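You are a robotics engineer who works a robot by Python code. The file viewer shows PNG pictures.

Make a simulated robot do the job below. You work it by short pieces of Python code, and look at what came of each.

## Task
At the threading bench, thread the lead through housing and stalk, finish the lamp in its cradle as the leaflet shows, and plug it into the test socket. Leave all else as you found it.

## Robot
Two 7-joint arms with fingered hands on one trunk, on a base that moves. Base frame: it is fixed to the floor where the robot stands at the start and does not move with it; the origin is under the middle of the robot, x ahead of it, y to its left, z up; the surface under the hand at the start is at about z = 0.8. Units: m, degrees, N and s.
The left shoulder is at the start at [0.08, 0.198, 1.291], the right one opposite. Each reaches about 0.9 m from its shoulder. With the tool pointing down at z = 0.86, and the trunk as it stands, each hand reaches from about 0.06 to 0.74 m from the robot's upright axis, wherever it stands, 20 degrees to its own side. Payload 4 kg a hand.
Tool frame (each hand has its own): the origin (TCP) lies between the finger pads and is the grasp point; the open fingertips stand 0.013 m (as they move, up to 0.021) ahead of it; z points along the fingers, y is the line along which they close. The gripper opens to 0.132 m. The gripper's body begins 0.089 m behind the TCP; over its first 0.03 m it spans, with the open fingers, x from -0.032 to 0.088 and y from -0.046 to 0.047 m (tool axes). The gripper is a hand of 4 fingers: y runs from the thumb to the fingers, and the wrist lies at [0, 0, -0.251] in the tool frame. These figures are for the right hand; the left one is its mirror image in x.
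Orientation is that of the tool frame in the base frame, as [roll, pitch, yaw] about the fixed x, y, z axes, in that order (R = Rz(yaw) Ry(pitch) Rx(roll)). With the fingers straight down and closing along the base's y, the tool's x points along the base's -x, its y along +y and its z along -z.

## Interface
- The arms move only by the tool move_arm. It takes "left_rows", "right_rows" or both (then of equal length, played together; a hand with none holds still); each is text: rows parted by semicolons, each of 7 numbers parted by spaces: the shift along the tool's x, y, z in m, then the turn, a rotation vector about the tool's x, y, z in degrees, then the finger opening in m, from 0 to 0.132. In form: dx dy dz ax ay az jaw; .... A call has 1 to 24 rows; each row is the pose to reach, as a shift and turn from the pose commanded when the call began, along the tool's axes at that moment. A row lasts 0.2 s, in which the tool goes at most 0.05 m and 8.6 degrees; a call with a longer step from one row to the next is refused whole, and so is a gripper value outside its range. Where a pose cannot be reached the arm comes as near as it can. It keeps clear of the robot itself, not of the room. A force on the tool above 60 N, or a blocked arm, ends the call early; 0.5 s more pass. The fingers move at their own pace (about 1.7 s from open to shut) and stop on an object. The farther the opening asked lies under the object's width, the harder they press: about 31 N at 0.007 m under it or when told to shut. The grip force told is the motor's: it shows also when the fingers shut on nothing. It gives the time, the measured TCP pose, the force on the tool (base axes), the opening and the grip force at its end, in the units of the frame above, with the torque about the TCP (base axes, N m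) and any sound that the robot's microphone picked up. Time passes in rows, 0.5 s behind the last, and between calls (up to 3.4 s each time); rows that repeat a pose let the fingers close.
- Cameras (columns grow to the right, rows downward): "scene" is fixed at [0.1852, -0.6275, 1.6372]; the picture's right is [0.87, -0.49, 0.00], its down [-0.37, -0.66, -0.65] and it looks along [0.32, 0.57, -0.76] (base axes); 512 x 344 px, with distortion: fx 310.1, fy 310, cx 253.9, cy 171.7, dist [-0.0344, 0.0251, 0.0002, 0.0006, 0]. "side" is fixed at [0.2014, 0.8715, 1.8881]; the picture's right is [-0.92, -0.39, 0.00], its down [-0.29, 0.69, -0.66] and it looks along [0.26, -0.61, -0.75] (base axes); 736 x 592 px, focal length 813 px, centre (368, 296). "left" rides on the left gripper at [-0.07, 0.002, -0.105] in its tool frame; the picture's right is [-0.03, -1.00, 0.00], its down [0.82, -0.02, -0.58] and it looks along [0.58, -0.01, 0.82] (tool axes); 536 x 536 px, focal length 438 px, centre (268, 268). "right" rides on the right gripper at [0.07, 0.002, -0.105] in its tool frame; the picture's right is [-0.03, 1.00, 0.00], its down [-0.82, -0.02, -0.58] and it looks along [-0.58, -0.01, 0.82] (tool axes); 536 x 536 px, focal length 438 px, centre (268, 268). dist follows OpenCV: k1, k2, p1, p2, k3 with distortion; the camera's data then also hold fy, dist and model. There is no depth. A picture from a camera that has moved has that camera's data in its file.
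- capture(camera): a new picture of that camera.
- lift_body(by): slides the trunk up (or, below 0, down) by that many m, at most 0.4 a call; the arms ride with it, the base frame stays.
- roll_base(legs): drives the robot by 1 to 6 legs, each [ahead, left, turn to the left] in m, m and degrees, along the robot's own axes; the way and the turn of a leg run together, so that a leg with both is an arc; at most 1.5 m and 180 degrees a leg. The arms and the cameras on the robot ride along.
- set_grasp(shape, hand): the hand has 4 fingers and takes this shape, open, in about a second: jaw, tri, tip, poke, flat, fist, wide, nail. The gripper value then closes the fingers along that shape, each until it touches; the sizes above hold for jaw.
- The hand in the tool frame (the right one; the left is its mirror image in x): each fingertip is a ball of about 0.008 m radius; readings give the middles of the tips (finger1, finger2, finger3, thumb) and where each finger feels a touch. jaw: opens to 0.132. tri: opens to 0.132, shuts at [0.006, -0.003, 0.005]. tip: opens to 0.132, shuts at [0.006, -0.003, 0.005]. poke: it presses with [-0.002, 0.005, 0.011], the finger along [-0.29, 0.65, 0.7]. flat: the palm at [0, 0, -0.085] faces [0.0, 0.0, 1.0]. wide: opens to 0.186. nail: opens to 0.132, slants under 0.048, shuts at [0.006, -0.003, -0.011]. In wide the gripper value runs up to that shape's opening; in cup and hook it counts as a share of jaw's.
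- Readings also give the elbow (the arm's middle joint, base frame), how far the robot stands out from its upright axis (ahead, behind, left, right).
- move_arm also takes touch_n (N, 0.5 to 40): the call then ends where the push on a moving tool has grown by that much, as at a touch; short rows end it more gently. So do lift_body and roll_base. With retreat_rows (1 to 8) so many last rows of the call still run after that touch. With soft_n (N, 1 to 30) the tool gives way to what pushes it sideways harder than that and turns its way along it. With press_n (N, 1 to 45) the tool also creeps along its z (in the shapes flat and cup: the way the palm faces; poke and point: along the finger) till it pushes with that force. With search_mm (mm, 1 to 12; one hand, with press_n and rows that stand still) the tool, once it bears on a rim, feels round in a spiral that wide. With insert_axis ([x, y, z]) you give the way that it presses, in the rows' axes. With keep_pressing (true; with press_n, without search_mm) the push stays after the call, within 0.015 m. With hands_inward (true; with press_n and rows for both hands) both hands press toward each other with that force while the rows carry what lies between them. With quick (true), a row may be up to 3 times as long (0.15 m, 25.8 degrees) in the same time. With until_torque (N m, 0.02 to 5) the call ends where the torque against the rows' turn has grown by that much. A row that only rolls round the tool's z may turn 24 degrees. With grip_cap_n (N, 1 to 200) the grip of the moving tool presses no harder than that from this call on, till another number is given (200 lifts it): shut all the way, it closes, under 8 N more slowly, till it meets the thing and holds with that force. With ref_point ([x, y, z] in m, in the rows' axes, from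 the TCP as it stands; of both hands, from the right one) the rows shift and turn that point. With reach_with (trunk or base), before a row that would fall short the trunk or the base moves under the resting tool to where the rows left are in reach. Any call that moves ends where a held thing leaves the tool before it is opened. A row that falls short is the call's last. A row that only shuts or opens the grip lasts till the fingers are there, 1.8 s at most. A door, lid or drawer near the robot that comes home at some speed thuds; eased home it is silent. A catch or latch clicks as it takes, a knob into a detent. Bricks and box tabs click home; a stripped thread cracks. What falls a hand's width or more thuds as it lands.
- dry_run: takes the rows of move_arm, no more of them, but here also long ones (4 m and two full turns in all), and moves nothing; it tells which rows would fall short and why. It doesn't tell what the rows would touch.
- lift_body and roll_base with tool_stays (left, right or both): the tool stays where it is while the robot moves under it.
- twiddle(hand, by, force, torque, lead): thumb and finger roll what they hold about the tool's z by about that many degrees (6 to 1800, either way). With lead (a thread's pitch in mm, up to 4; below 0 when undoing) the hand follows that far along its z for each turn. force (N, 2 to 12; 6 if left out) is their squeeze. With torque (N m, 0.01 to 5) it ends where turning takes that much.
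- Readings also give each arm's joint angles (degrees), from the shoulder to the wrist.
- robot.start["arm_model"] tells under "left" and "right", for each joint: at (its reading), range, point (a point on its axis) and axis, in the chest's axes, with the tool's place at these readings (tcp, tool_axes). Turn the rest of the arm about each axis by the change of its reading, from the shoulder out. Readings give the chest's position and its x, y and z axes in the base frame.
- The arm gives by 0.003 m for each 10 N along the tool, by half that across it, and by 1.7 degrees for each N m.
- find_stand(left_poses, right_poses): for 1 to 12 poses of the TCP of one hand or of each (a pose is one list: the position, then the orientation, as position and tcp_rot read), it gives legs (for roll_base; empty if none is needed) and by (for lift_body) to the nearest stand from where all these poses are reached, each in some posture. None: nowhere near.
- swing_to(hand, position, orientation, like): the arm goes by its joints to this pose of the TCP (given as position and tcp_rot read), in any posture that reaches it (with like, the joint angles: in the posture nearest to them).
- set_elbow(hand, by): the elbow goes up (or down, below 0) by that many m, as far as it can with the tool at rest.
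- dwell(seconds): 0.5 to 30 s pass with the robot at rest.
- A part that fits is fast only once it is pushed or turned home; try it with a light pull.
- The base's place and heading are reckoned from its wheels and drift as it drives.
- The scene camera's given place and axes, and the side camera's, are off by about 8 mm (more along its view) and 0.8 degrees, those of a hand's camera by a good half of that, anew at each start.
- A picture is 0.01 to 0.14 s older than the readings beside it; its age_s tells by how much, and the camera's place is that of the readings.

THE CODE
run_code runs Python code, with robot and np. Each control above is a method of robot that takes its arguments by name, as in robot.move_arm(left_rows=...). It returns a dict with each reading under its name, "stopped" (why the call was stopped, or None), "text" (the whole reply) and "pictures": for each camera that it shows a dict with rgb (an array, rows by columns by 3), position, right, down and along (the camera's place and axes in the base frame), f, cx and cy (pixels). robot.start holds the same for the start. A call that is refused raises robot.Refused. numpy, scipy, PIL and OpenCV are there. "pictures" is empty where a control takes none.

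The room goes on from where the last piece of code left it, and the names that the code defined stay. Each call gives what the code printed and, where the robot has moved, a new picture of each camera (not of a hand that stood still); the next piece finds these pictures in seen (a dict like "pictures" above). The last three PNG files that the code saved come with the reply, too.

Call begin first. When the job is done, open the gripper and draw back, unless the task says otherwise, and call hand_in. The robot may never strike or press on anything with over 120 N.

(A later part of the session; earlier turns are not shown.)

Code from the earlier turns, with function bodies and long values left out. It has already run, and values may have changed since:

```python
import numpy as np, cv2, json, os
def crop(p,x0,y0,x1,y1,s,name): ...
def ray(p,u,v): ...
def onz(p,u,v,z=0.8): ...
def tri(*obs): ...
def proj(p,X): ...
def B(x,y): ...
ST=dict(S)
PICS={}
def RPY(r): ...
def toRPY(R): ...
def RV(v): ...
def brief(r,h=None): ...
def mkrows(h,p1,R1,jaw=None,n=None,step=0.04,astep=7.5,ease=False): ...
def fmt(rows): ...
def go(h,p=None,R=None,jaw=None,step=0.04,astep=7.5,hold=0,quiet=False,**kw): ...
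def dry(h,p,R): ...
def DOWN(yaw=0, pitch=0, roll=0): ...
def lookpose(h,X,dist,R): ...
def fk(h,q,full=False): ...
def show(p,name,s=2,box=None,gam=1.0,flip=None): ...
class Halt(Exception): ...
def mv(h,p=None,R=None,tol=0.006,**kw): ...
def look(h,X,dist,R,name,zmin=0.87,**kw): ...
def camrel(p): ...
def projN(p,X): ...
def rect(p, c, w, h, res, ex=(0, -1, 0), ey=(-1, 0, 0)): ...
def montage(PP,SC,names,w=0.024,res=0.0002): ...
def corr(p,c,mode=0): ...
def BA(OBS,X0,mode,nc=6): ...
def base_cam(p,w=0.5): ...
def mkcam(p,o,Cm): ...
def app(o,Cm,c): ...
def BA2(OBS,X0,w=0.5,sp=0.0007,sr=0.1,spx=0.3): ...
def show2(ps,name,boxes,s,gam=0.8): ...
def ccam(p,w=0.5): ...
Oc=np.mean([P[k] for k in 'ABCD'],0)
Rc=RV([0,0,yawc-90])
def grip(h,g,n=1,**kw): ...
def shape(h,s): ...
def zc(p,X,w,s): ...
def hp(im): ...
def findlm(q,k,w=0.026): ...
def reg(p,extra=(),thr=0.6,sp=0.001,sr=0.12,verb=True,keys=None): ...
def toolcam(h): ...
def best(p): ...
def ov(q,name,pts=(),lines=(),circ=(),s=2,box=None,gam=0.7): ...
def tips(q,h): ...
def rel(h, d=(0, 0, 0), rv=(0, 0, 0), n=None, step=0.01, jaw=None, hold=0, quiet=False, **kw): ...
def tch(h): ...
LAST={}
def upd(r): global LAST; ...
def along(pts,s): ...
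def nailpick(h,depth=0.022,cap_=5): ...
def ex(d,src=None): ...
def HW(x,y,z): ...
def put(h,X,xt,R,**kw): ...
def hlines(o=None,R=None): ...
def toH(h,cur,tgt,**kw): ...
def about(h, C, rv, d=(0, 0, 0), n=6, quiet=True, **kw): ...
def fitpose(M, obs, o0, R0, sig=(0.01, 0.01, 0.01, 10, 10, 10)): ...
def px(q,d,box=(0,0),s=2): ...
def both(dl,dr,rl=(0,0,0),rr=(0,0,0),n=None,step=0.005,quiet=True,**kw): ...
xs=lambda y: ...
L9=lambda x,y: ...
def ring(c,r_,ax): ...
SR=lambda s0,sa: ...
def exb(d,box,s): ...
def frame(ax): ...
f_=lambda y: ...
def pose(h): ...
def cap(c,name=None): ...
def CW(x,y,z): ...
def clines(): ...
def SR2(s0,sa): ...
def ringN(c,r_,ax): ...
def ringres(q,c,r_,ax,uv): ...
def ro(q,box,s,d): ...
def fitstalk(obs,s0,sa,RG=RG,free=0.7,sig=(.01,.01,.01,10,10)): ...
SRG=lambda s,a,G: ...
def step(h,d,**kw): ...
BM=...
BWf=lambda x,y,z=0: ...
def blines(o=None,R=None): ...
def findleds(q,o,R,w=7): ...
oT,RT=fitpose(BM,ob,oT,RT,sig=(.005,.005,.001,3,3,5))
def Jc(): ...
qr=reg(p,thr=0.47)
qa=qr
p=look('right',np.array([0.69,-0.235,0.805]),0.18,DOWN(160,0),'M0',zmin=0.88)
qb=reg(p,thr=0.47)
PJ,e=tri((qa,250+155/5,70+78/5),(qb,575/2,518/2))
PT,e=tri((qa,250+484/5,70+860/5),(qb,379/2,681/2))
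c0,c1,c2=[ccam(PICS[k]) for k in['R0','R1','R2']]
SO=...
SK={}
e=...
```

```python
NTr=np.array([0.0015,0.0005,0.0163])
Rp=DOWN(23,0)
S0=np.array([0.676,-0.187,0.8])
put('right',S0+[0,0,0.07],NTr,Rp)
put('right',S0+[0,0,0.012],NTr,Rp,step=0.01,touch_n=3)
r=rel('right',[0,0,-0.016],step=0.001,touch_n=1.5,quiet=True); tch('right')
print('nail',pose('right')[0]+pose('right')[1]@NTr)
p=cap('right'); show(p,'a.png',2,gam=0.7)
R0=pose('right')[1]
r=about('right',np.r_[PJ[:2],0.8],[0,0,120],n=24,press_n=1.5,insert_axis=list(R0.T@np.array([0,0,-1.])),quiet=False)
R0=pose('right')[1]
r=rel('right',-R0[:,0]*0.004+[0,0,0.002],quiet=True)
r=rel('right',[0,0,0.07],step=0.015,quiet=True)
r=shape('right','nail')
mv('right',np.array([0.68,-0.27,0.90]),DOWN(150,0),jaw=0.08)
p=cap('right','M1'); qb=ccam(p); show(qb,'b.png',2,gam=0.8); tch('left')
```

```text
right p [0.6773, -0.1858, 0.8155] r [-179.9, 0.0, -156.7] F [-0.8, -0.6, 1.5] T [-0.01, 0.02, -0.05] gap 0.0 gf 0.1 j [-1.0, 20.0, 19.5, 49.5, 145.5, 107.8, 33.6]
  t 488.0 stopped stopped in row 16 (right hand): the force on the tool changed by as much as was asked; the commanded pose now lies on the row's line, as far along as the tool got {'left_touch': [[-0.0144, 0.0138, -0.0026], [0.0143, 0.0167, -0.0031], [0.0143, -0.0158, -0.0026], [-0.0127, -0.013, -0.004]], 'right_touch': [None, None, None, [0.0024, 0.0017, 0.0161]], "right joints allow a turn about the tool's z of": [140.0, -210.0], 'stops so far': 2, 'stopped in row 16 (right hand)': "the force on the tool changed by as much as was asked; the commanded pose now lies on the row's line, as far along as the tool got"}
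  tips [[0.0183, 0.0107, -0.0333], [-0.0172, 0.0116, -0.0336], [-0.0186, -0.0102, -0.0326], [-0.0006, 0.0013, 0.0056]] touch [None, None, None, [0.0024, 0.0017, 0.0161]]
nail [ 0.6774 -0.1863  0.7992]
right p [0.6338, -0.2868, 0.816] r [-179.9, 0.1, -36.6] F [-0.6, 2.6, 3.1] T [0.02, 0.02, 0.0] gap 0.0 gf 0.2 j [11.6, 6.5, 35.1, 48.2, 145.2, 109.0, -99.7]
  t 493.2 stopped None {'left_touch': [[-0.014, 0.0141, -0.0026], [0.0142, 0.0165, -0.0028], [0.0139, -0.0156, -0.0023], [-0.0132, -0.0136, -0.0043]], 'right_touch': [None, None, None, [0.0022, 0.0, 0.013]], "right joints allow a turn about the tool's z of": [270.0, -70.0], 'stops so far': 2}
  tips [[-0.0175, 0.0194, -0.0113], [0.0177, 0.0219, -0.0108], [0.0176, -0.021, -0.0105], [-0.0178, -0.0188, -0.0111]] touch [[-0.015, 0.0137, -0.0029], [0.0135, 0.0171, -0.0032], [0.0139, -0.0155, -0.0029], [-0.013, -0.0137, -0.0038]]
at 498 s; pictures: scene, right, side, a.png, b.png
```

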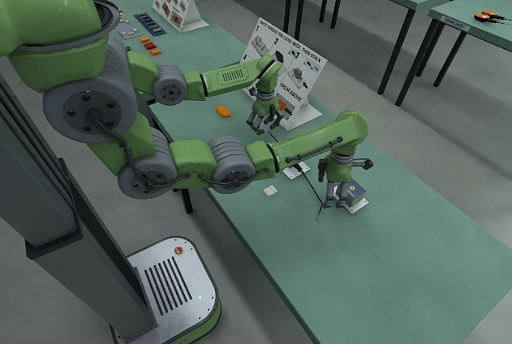

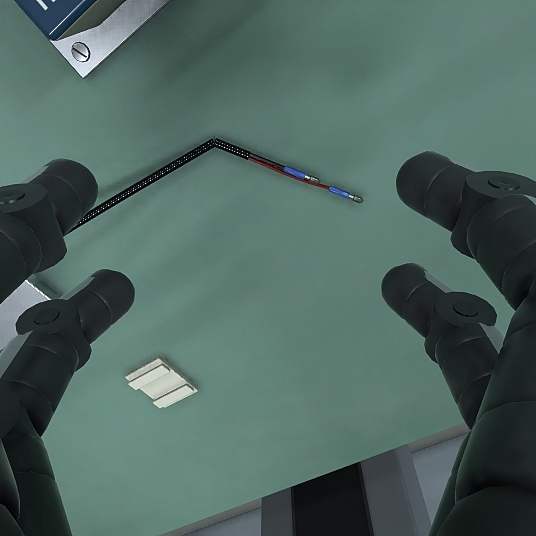

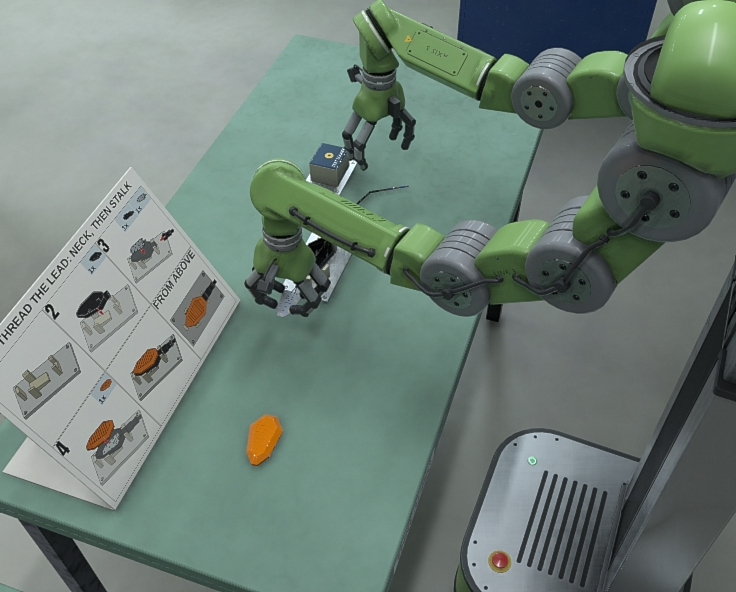

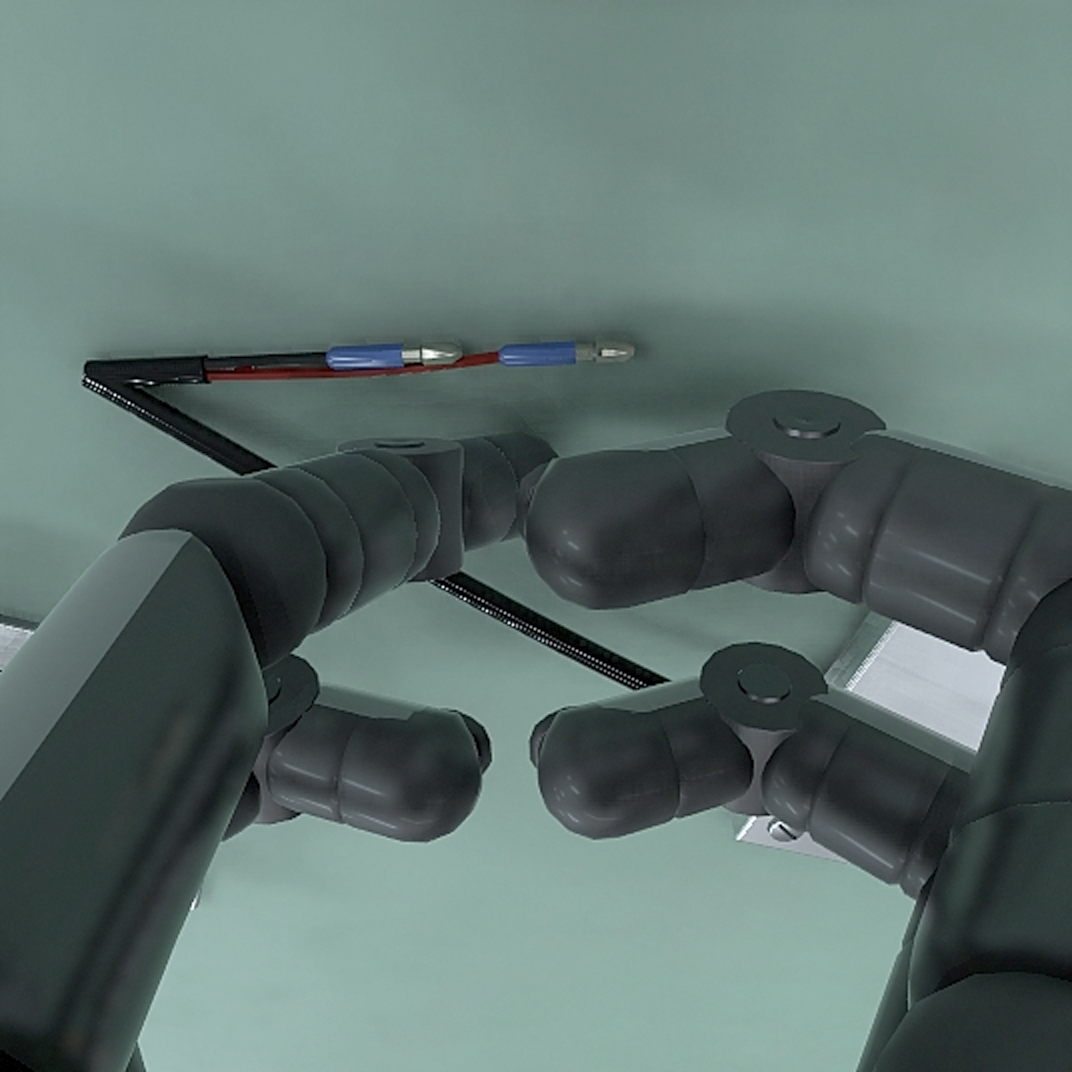

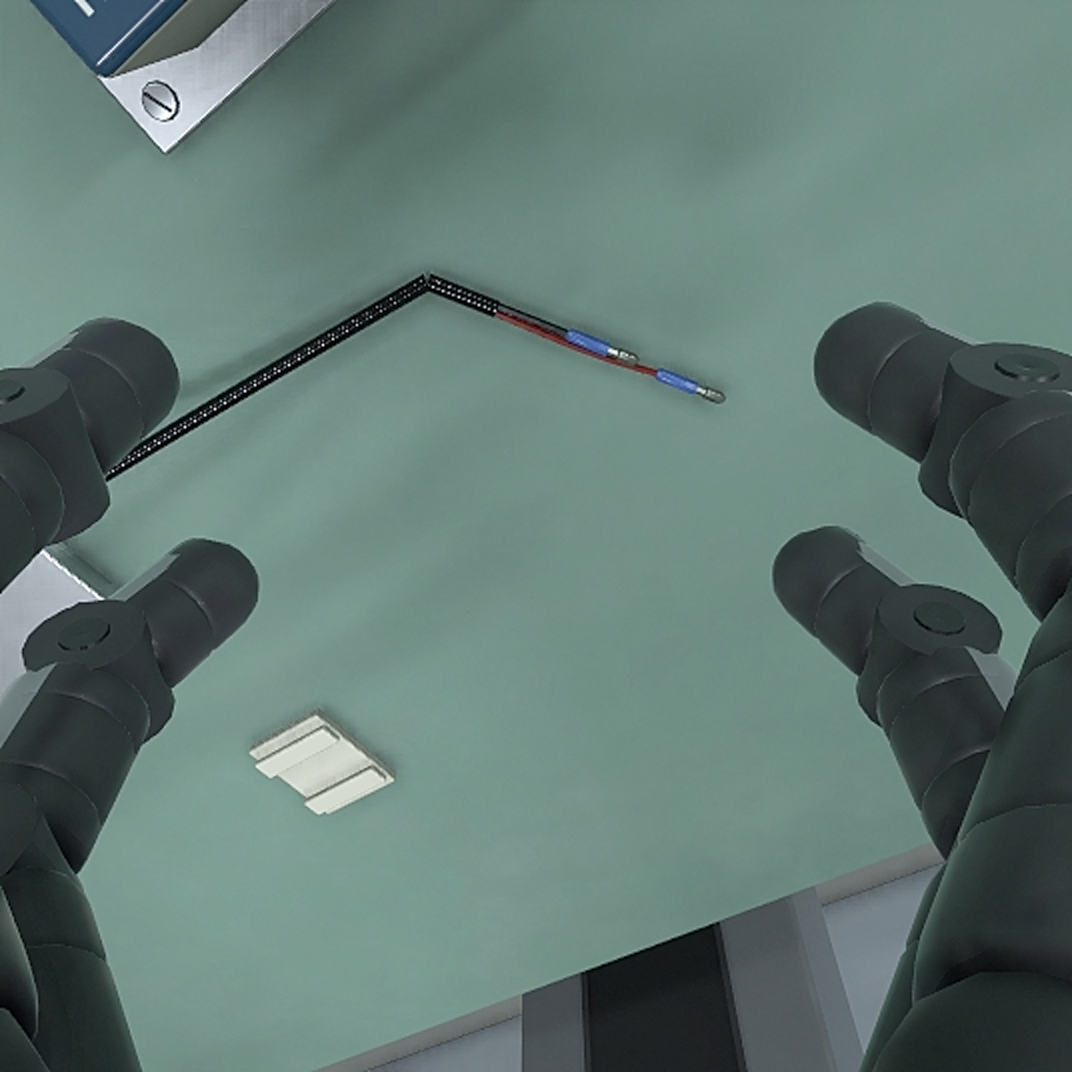

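```python
PJ=onz(qb,428/2,281/2,0.802); PT=onz(qb,724/2,398/2,0.8025); print(PJ,PT,np.linalg.norm(PT-PJ))
pa=(PT-PJ)/np.linalg.norm(PT-PJ); yp=np.degrees(np.arctan2(pa[1],pa[0]))%360; print(yp)
T0=PJ+pa*0.028; T0[2]=0.83
mv('right',T0+[0,0,0.04],DOWN(180,0),jaw=0.028); brief(LAST,'right')
dry('right',T0-[0,0,0.033],DOWN(208,0))
mv('right',T0-[0,0,0.012],DOWN(205,0)); brief(LAST,'right')
p=cap('right','M2'); q=ccam(p); show(q,'a.png',2,gam=0.7)
```

```text
[ 0.6892 -0.2488  0.802 ] [ 0.625  -0.2964  0.8025] 0.07988799893850716
216.4994118486604
right p [0.6648, -0.2673, 0.8697] r [-179.9, 0.2, 0.1] F [0.3, 0.2, -1.4] T [-0.03, 0.03, -0.03] gap 0.0288 gf 0.1 j [8.5, 9.4, 42.9, 42.2, 141.4, 116.0, -137.1]
  t 499.4 stopped None {'left_touch': [[-0.0136, 0.0136, -0.003], [0.0132, 0.0166, -0.0028], [0.0143, -0.016, -0.0031], [-0.0129, -0.0129, -0.0045]], "right joints allow a turn about the tool's z of": [310.0, -40.0], 'stops so far': 2}
every row is in reach
right fingertips at the last pose, as now bent (base frame): [[0.692, -0.274, 0.808], [0.66, -0.291, 0.808], [0.641, -0.255, 0.808], [0.671, -0.235, 0.808]]
right p [0.6645, -0.2647, 0.8183] r [179.8, -0.1, 25.1] F [-0.1, 0.3, 0.0] T [-0.04, 0.01, 0.0] gap 0.0279 gf 0.1 j [8.1, 12.1, 36.4, 37.9, 147.3, 104.0, -155.5]
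  t 500.6 stopped None {'left_touch': [[-0.0147, 0.0135, -0.003], [0.0139, 0.0173, -0.0029], [0.0132, -0.016, -0.0025], [-0.0129, -0.0135, -0.0036]], "right joints allow a turn about the tool's z of": [330.0, -20.0], 'stops so far': 2}
at 501 s; pictures: scene, right, side, a.png
```

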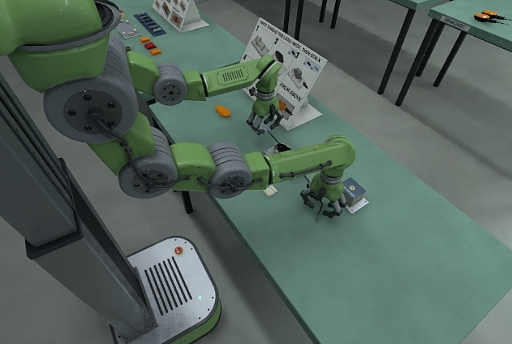

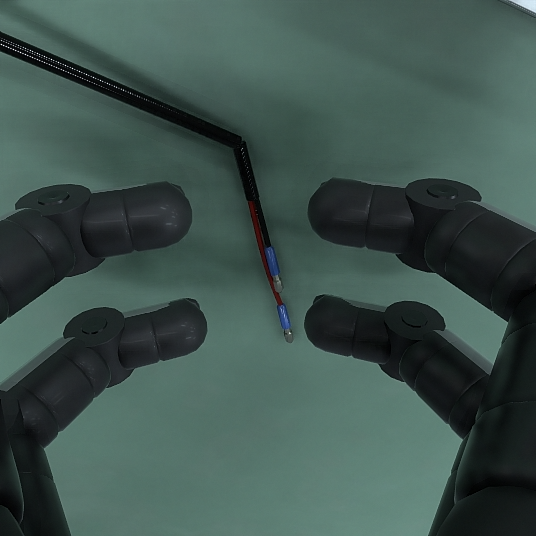

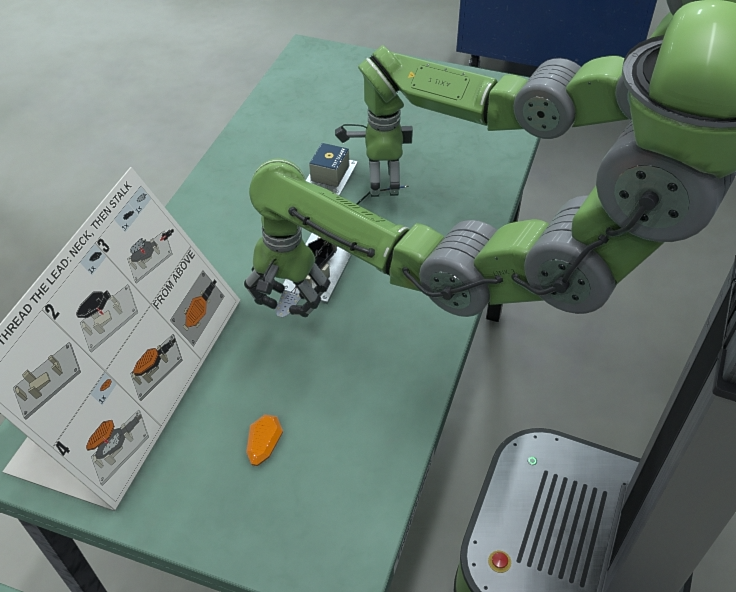

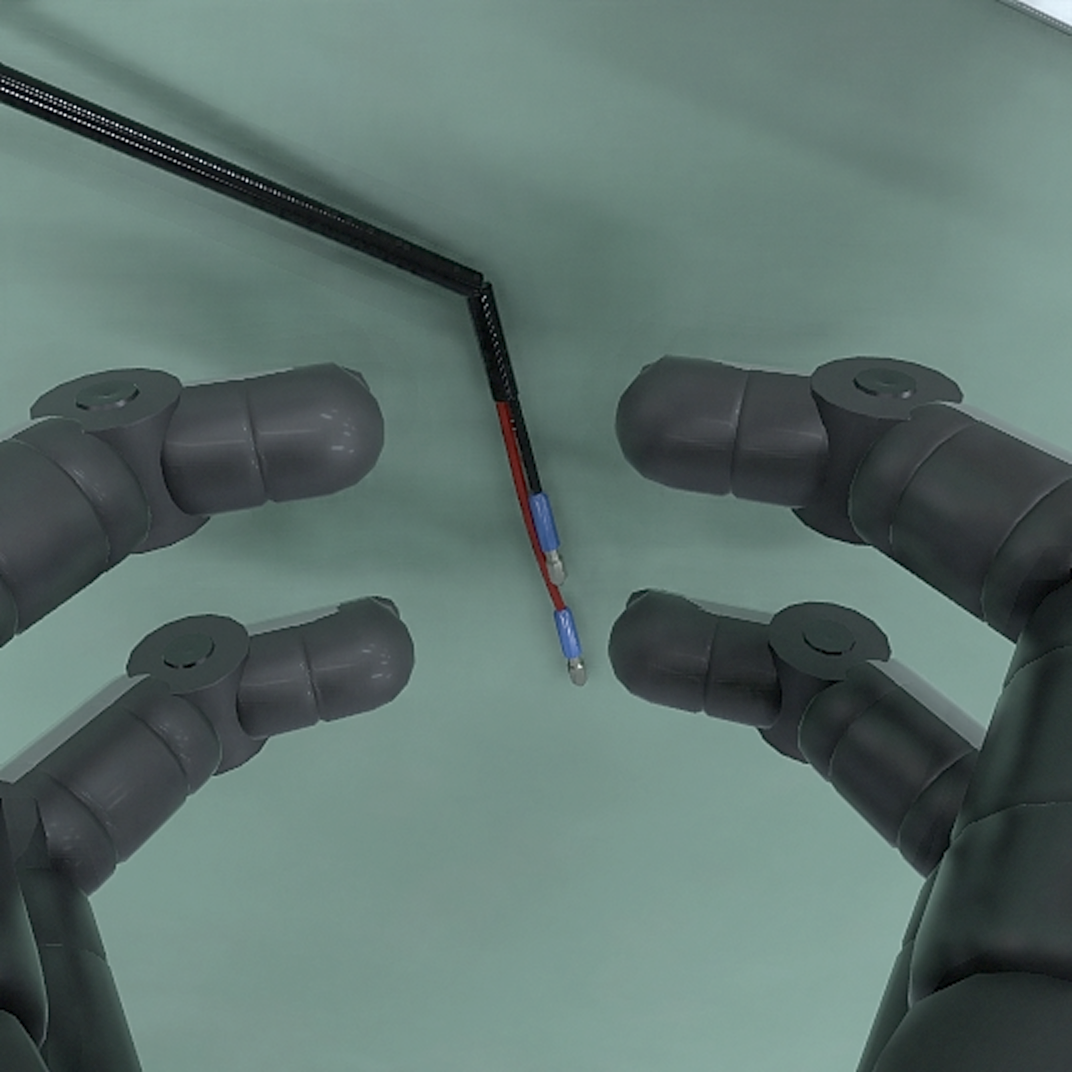

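```python
PJ,e1=tri((qb,428/2,281/2),(q,480/2,287/2)); PT,e2=tri((qb,724/2,398/2),(q,580/2,685/2)); print(PJ,PT,e1,e2)
PJ=onz(q,480/2,287/2,0.802); PT=onz(q,580/2,685/2,0.8025); print(PJ,PT,np.linalg.norm(PT-PJ))
pa=(PT-PJ)/np.linalg.norm(PT-PJ); yp=np.degrees(np.arctan2(pa[1],pa[0]))%360; print(yp)
T0=PJ+pa*0.029; T0[2]=0.808
mv('right',T0,DOWN(min(yp,214),0),jaw=0.018,step=0.005)
nailpick('right',depth=0.016,cap_=5)
p=cap('right','M3'); show(p,'a.png',3,box=(150,120,380,420),gam=0.7)
r=rel('right',[0,0,0.024],step=0.004); tch('right')
p=cap('right','M4'); show(p,'b.png',3,box=(150,120,380,420),gam=0.7)
```

```text
[ 0.6898 -0.25    0.8068] [ 0.6257 -0.2961  0.8051] [0.53, 0.53] [0.73, 0.73]
[ 0.6876 -0.2503  0.802 ] [ 0.6226 -0.2971  0.8025] 0.08015686165743055
215.79005858610418
right p [0.6652, -0.2664, 0.7974] r [-179.9, 0.0, 34.0] F [0.8, 1.3, 1.0] T [0.05, -0.01, 0.0] gap 0.0175 gf 0.0 j [8.6, 14.6, 32.7, 35.3, 149.6, 99.1, -162.5]
  t 503.6 stopped stopped in row 7 (right hand): the force on the tool changed by as much as was asked; the commanded pose now lies on the row's line, as far along as the tool got {'left_touch': [[-0.0136, 0.0147, -0.0043], [0.0145, 0.0167, -0.0033], [0.0146, -0.0162, -0.0029], [-0.0132, -0.013, -0.0037]], 'right_touch': [None, None, None, [0.018, -0.0175, -0.0027]], "right joints allow a turn about the tool's z of": [330.0, -10.0], 'stops so far': 2, 'stopped in row 7 (right hand)': "the force on the tool changed by as much as was asked; the commanded pose now lies on the row's line, as far along as the tool got"}
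right p [0.6645, -0.2674, 0.7967] r [-179.9, 0.0, 34.0] F [0.6, 1.0, 1.7] T [-0.03, 0.0, 0.0] gap 0.0019 gf 5.0 j [8.5, 14.8, 32.5, 35.2, 149.7, 98.9, -162.3]
  t 506.3 stopped None {'left_mean force': [-0.24, 0.0, 0.09], 'left_touch': [[-0.014, 0.0138, -0.0026], [0.0133, 0.0174, -0.0033], [0.0134, -0.016, -0.0027], [-0.0129, -0.0129, -0.0041]], 'right_mean force': [-0.3, 0.45, 3.16], 'right_touch': [[0.0156, 0.0012, -0.0065], [-0.0153, 0.0018, -0.0049], [-0.0146, -0.0029, -0.0035], [0.0184, -0.0027, -0.007]], "right joints allow a turn about the tool's z of": [330.0, -10.0], 'stops so far': 2}
  tips [[0.0179, 0.007, -0.0124], [-0.0185, 0.0062, -0.011], [-0.0182, -0.0076, -0.0111], [0.0176, -0.0087, -0.0124]] touch [[0.0156, 0.0012, -0.0065], [-0.0153, 0.0018, -0.0049], [-0.0146, -0.0029, -0.0035], [0.0184, -0.0027, -0.007]]
right p [0.6647, -0.267, 0.8197] r [179.9, -0.1, 33.9] F [-0.4, -0.8, 0.4] T [0.0, -0.01, 0.0] gap 0.0018 gf 4.9 j [8.5, 11.8, 37.3, 37.2, 147.3, 104.1, -164.7]
  t 507.8 stopped None {'left_touch': [[-0.0142, 0.0134, -0.003], [0.0143, 0.0174, -0.003], [0.0146, -0.0163, -0.0033], [-0.0137, -0.0132, -0.0034]], 'right_touch': [[0.0146, 0.0011, -0.0048], [-0.0148, 0.002, -0.0057], [-0.0144, -0.0018, -0.0046], [0.0198, -0.0035, -0.0062]], "right joints allow a turn about the tool's z of": [340.0, -10.0], 'stops so far': 2}
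  tips [[0.0179, 0.007, -0.0124], [-0.0185, 0.0062, -0.011], [-0.0182, -0.0076, -0.0111], [0.0176, -0.0087, -0.0124]] touch [[0.0146, 0.0011, -0.0048], [-0.0148, 0.002, -0.0057], [-0.0144, -0.0018, -0.0046], [0.0198, -0.0035, -0.0062]]
at 508 s; pictures: scene, right, side, a.png, b.png
```

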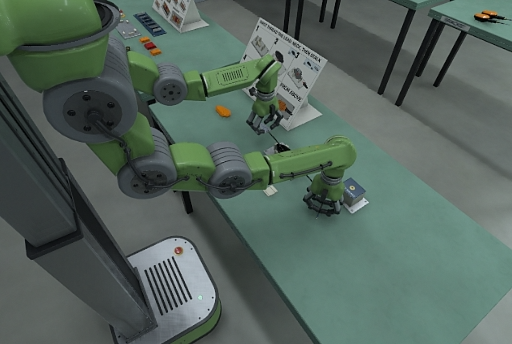

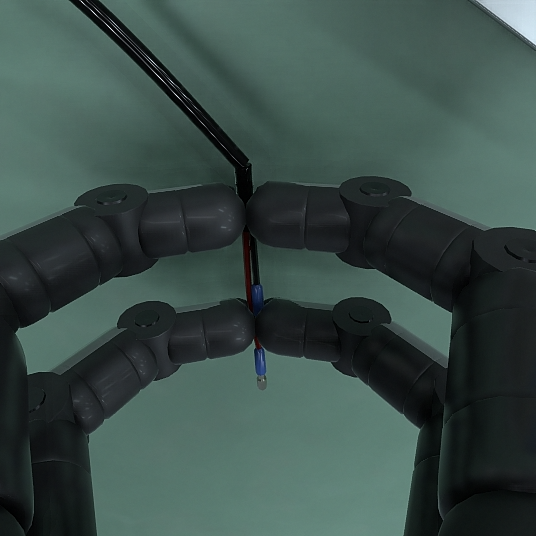

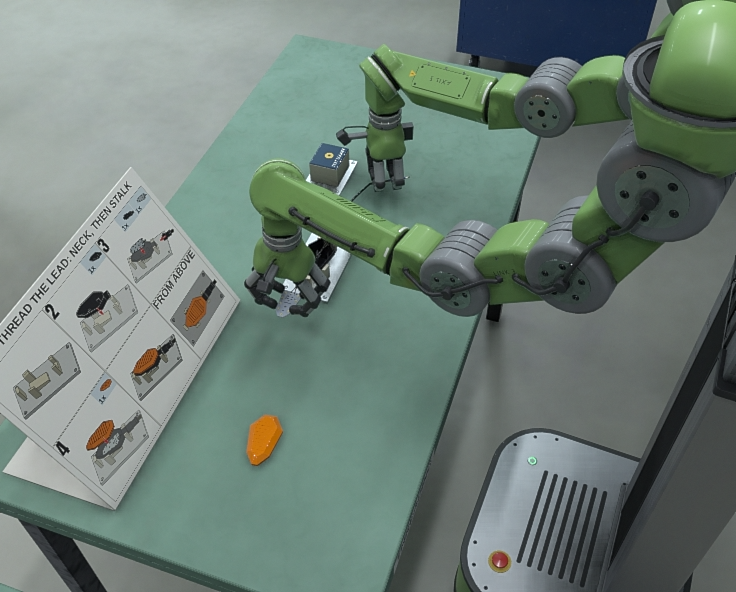

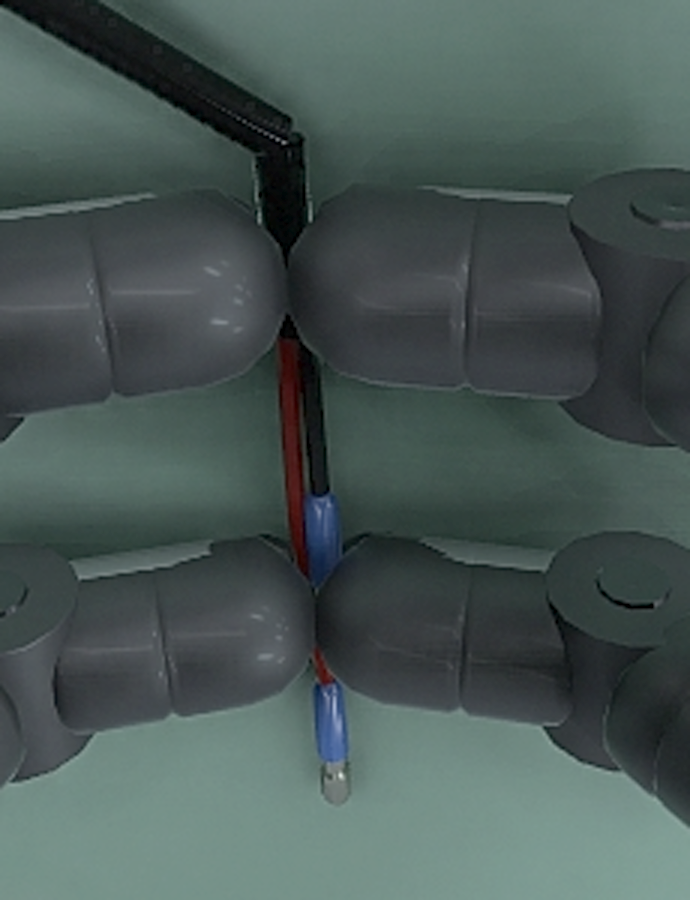

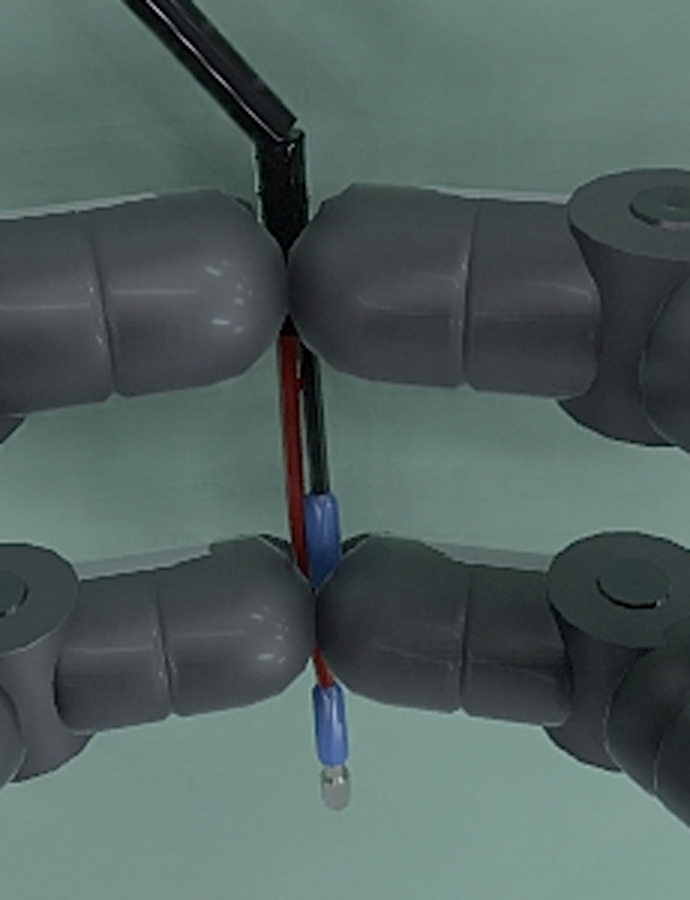

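```python
j=Jc(); print(j)
r=both(Rc@(np.array([-60,0,53])-j)/1000,np.array([0.001,-0.045,0.002]),step=0.003,touch_n=4); print(Jc(),r['stopped'])
j=Jc()
r=both(Rc@(np.array([-18,0,50])-j)/1000,np.array([0.001,-0.041,0.0]),step=0.003,touch_n=4,quiet=False); print(Jc())
p=cap('left','N0'); ql=reg(p,thr=0.47); show(p,'a.png',2,gam=0.6)
p=cap('scene'); show(p,'b.png',6,box=(240,110,400,260),gam=0.7)
```

```text
[-105.2   -0.8   55.2]
[-62.    1.2  53.7] None
left p [0.6891, 0.0196, 0.8464] r [-178.4, 0.5, -85.6] F [-0.3, 1.1, -0.1] T [0.0, -0.02, 0.0] gap 0.0234 gf 4.1 j [-20.0, 30.7, 13.5, 45.7, 144.6, 107.4, -10.2]
right p [0.6669, -0.3522, 0.8199] r [-179.9, -0.1, 33.9] F [-0.6, 0.8, -0.4] T [-0.02, 0.0, -0.02] gap 0.0012 gf 5.2 j [18.1, 18.6, 33.3, 32.3, 148.7, 101.3, -173.0]
  t 515.6 stopped None {'left_touch': [[-0.014, 0.013, -0.0021], [0.0145, 0.0176, -0.0027], [0.0136, -0.0164, -0.0022], [-0.0127, -0.0136, -0.0035]], 'right_touch': [[0.0138, 0.0004, -0.0045], [-0.0148, 0.0019, -0.0052], [-0.0134, -0.0013, -0.0047], [0.0207, -0.0039, -0.0061]], "left joints allow a turn about the tool's z of": [160.0, -180.0], "right joints allow a turn about the tool's z of": [350.0, 0.0], 'stops so far': 2}
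[-16.1  -0.2  49.9]
reg [('A', 0.56), ('B', 0.64), ('C', 0.75), ('D', 0.84)] shift [ 0.1 -0.6 -0.8] rot [ 0.03 -0.04  0.09] res [ 0.1 -0.   0.   0.1 -0.1 -0.1 -0.  -0.1]
at 516 s; pictures: scene, right, left, side, a.png, b.png
```

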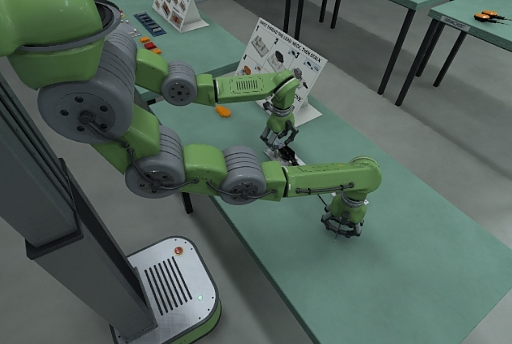

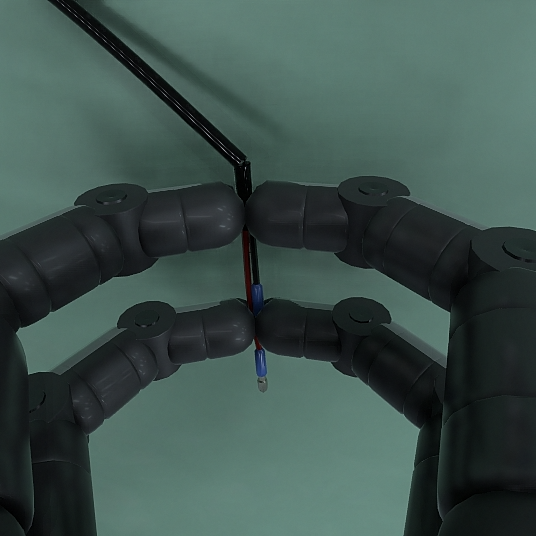

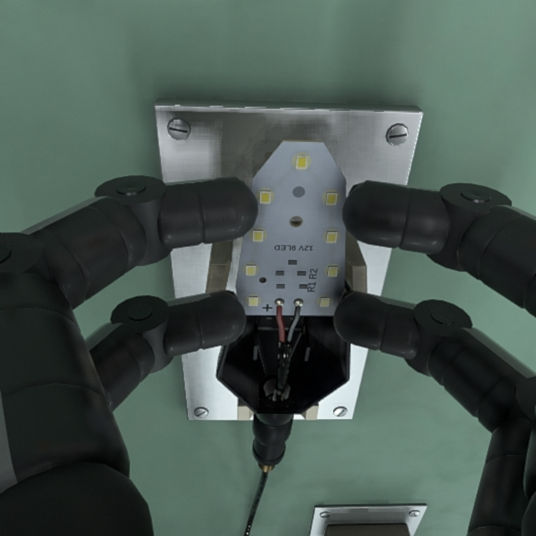

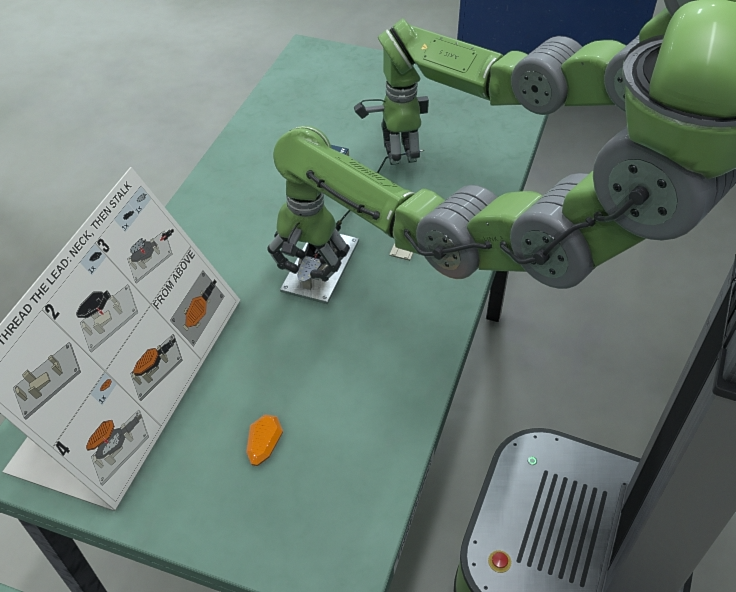

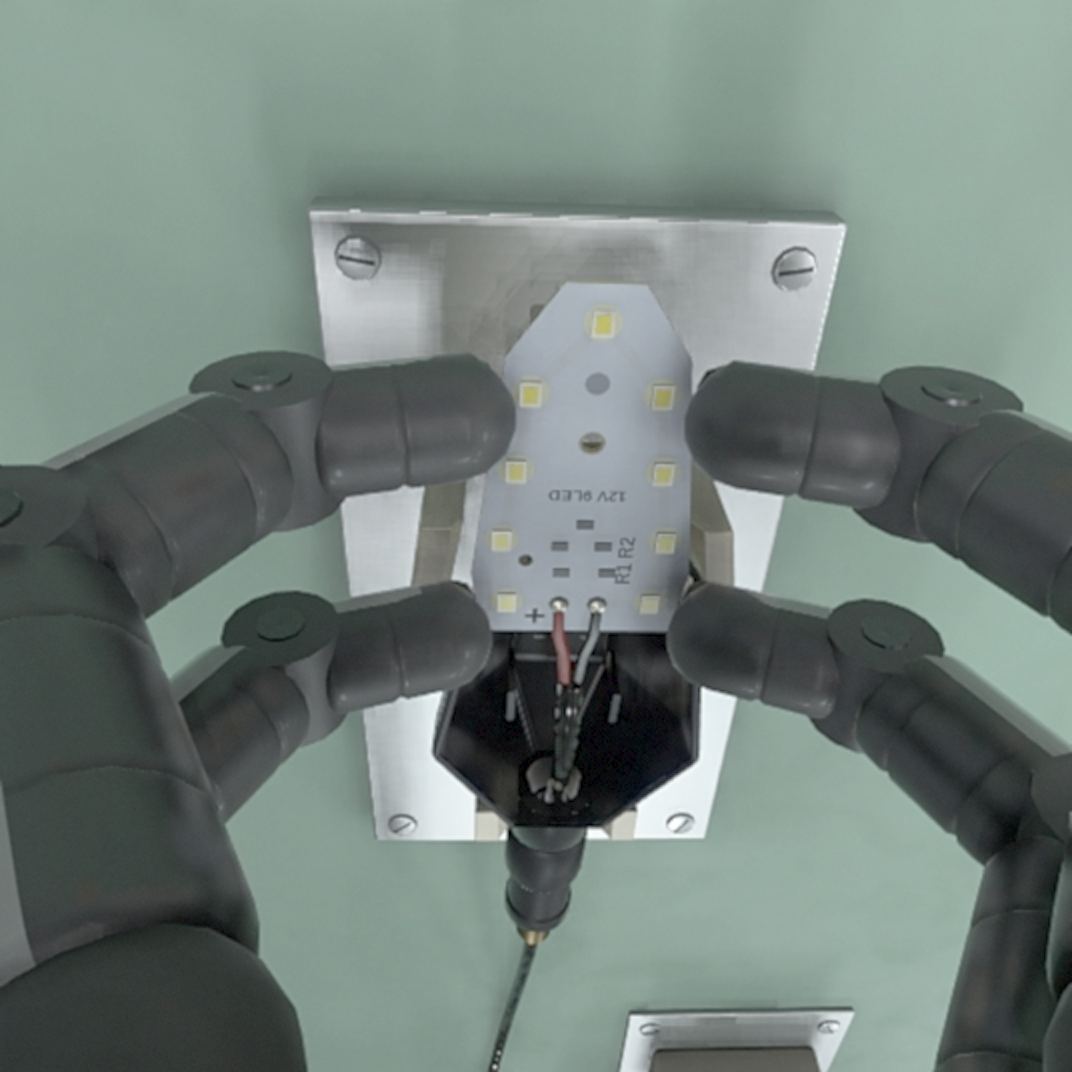

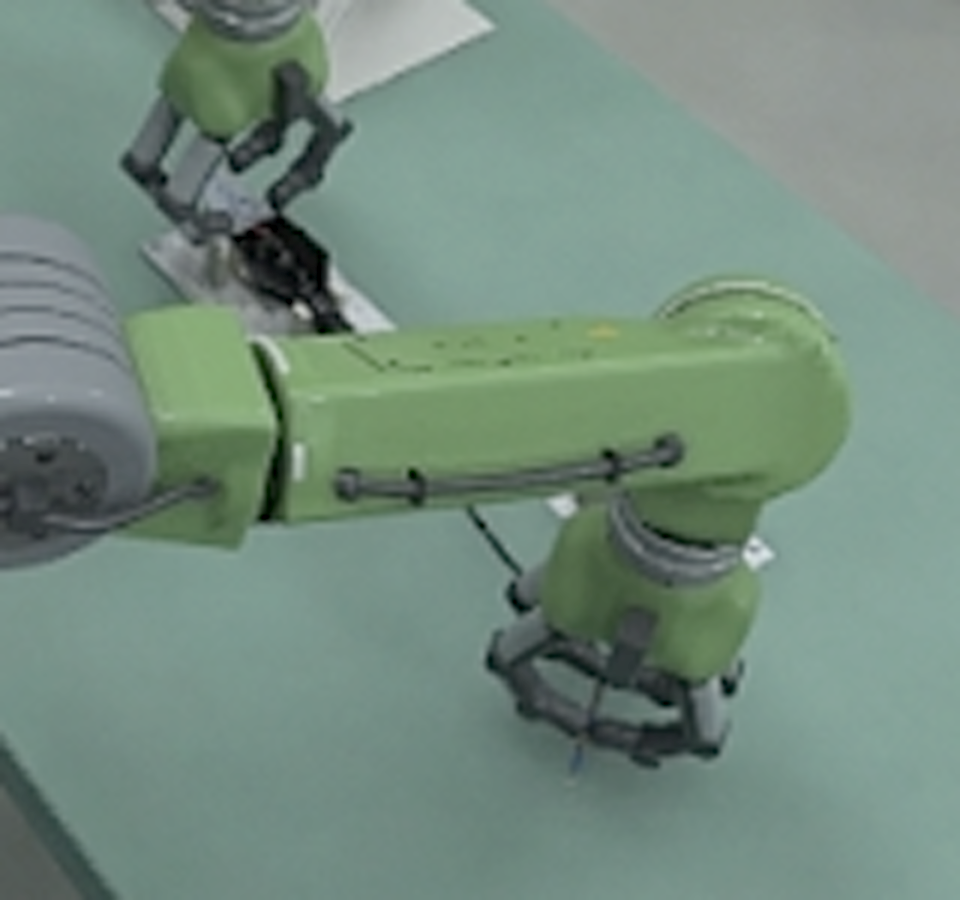

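```python
def boardfit(q,w=9):
    t,R=best(q); o,Rr=t+R@oT,R@RT
    ob=findleds(q,o,Rr,w=w); o,Rr=fitpose(BM,ob,o,Rr,sig=(.005,.005,.001,3,3,5))
    print('board in cradle',(Rc.T@(o-Oc)*1000).round(1),toRPY(Rc.T@Rr).round(1),'in tool',(R.T@(o-t)*1000).round(1)); return o,Rr
OB,RB=boardfit(ql)
Hn,RH0=CW(30,0,43),Rc.copy()
ov(ql,'a.png',lines=hlines()+blines(),pts=[HW(-23,10.7,-12.3),HW(-23,-10.7,-12.3)],s=6,box=(200,290,370,480),gam=0.5)
show(ql,'b.png',6,box=(200,290,370,480),gam=0.45)
```

```text
fit [ 0.6917 -0.0036  0.8497] [ -0.02   0.47 -86.46] res [ 0.  -0.2  0.1  0.3 -0.1  0.1 -0.  -0.  -0.1 -0.1 -0.4 -0.   0.4 -0.   0.2 -0.  -0.2  0.1]
board in cradle [-28.2  -0.5  49.7] [-0.   0.5 -0.3] in tool [23.6 -0.2 -3.9]
at 516 s; pictures: a.png, b.png
```

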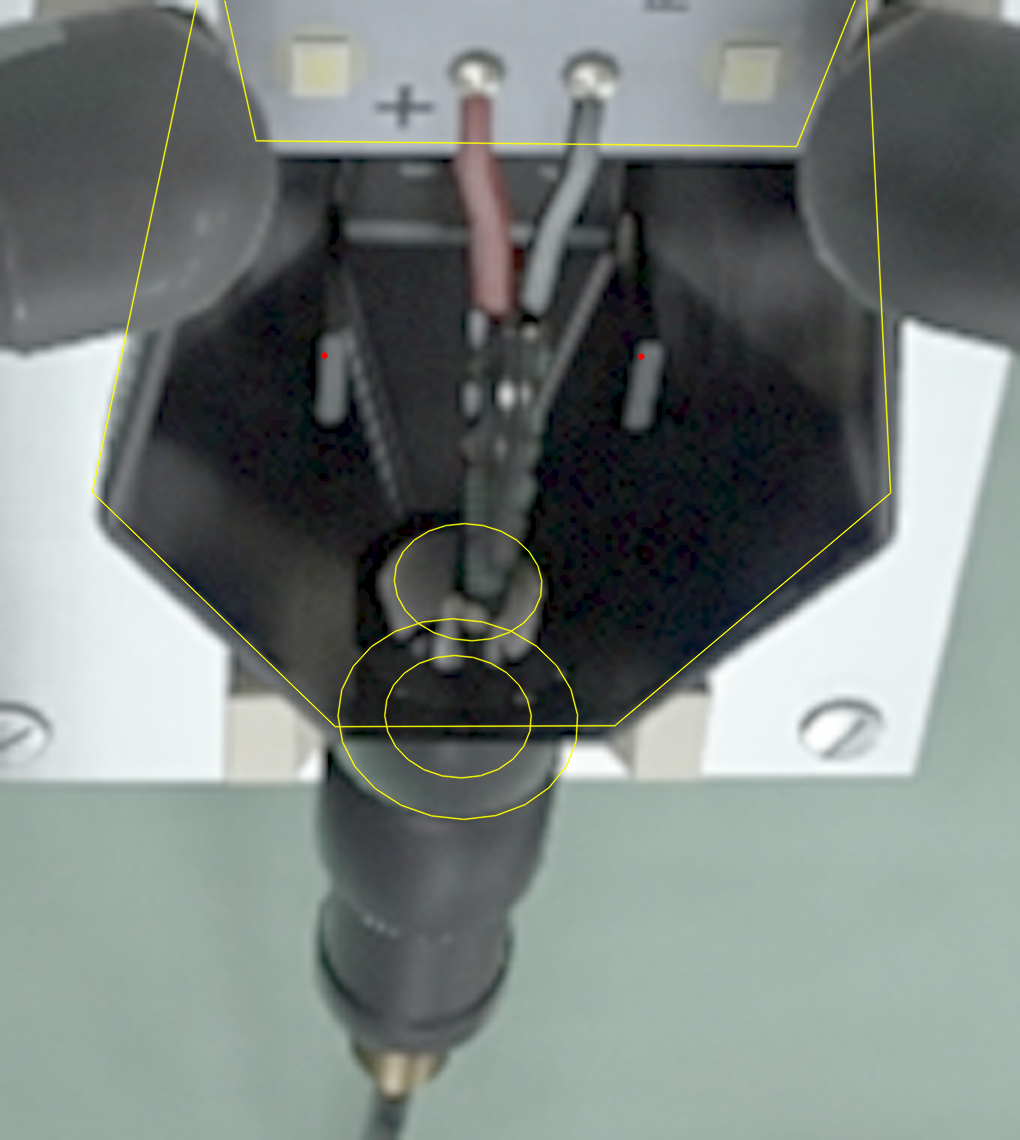

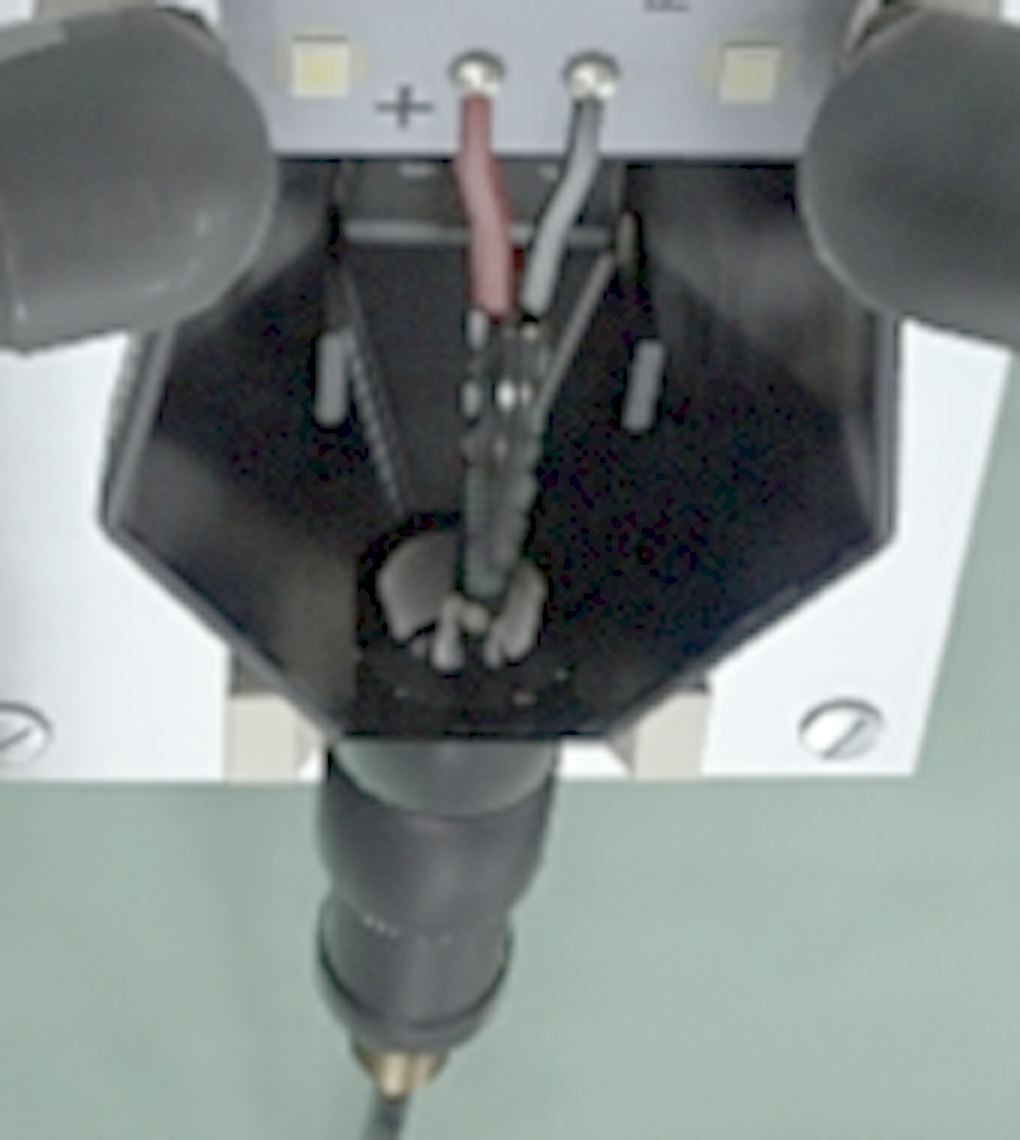

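```python
PJT=np.array([0.029,-0.0008,-0.005])
t,R=pose('right'); r=about('right',t+R@PJT,[0,0,-22],n=6)
j=Jc()
r=both(Rc@(np.array([3,-0.3,47])-j)/1000,np.array([0.001,-0.020,0.0]),step=0.0015,touch_n=3,quiet=False); print(Jc())
p=cap('left','N1'); ql=reg(p,thr=0.47); OB,RB=boardfit(ql)
ov(ql,'a.png',lines=hlines(),s=3,box=(130,100,440,480),gam=0.6)
```

```text
left p [0.6906, 0.0002, 0.8434] r [-178.3, 0.5, -85.6] F [0.0, 0.8, 0.3] T [0.0, 0.0, 0.02] gap 0.0234 gf 3.4 j [-21.8, 33.9, 11.2, 42.9, 145.8, 104.7, -7.1]
right p [0.6616, -0.3616, 0.8223] r [-179.7, -0.2, 11.7] F [-0.5, 0.3, 0.4] T [0.04, -0.02, -0.01] gap 0.0012 gf 5.1 j [19.3, 18.6, 31.9, 34.6, 148.3, 102.4, -152.5]
  t 520.4 stopped None {'left_touch': [[-0.0145, 0.0133, -0.0031], [0.0137, 0.0171, -0.0022], [0.0137, -0.016, -0.0024], [-0.0134, -0.0147, -0.004]], 'right_touch': [[0.0136, 0.0014, -0.0038], [-0.0153, 0.0015, -0.005], [-0.0137, -0.0024, -0.0048], [0.0211, -0.0041, -0.0044]], "left joints allow a turn about the tool's z of": [170.0, -180.0], "right joints allow a turn about the tool's z of": [320.0, -20.0], 'stops so far': 2}
[ 3.4 -0.  46.9]
reg [('B', 0.7), ('C', 0.79), ('D', 0.87)] shift [ 0.5 -0.5 -0.4] rot [ 0.04 -0.01  0.08] res [ 0.1  0.1 -0.3 -0.1  0.2 -0.1]
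fit [ 0.6934 -0.0222  0.8464] [  0.22   0.96 -86.45] res [ 0.1 -0.4  0.1  0.2 -0.2  0.2  0.  -0.  -0.1  0.  -0.3 -0.   0.4  0.   0.1  0.  -0.1  0. ]
board in cradle [-9.4 -0.  46.4] [ 0.2  1.  -0.3] in tool [23.6 -0.3 -3.7]
at 521 s; pictures: scene, right, left, side, a.png
```

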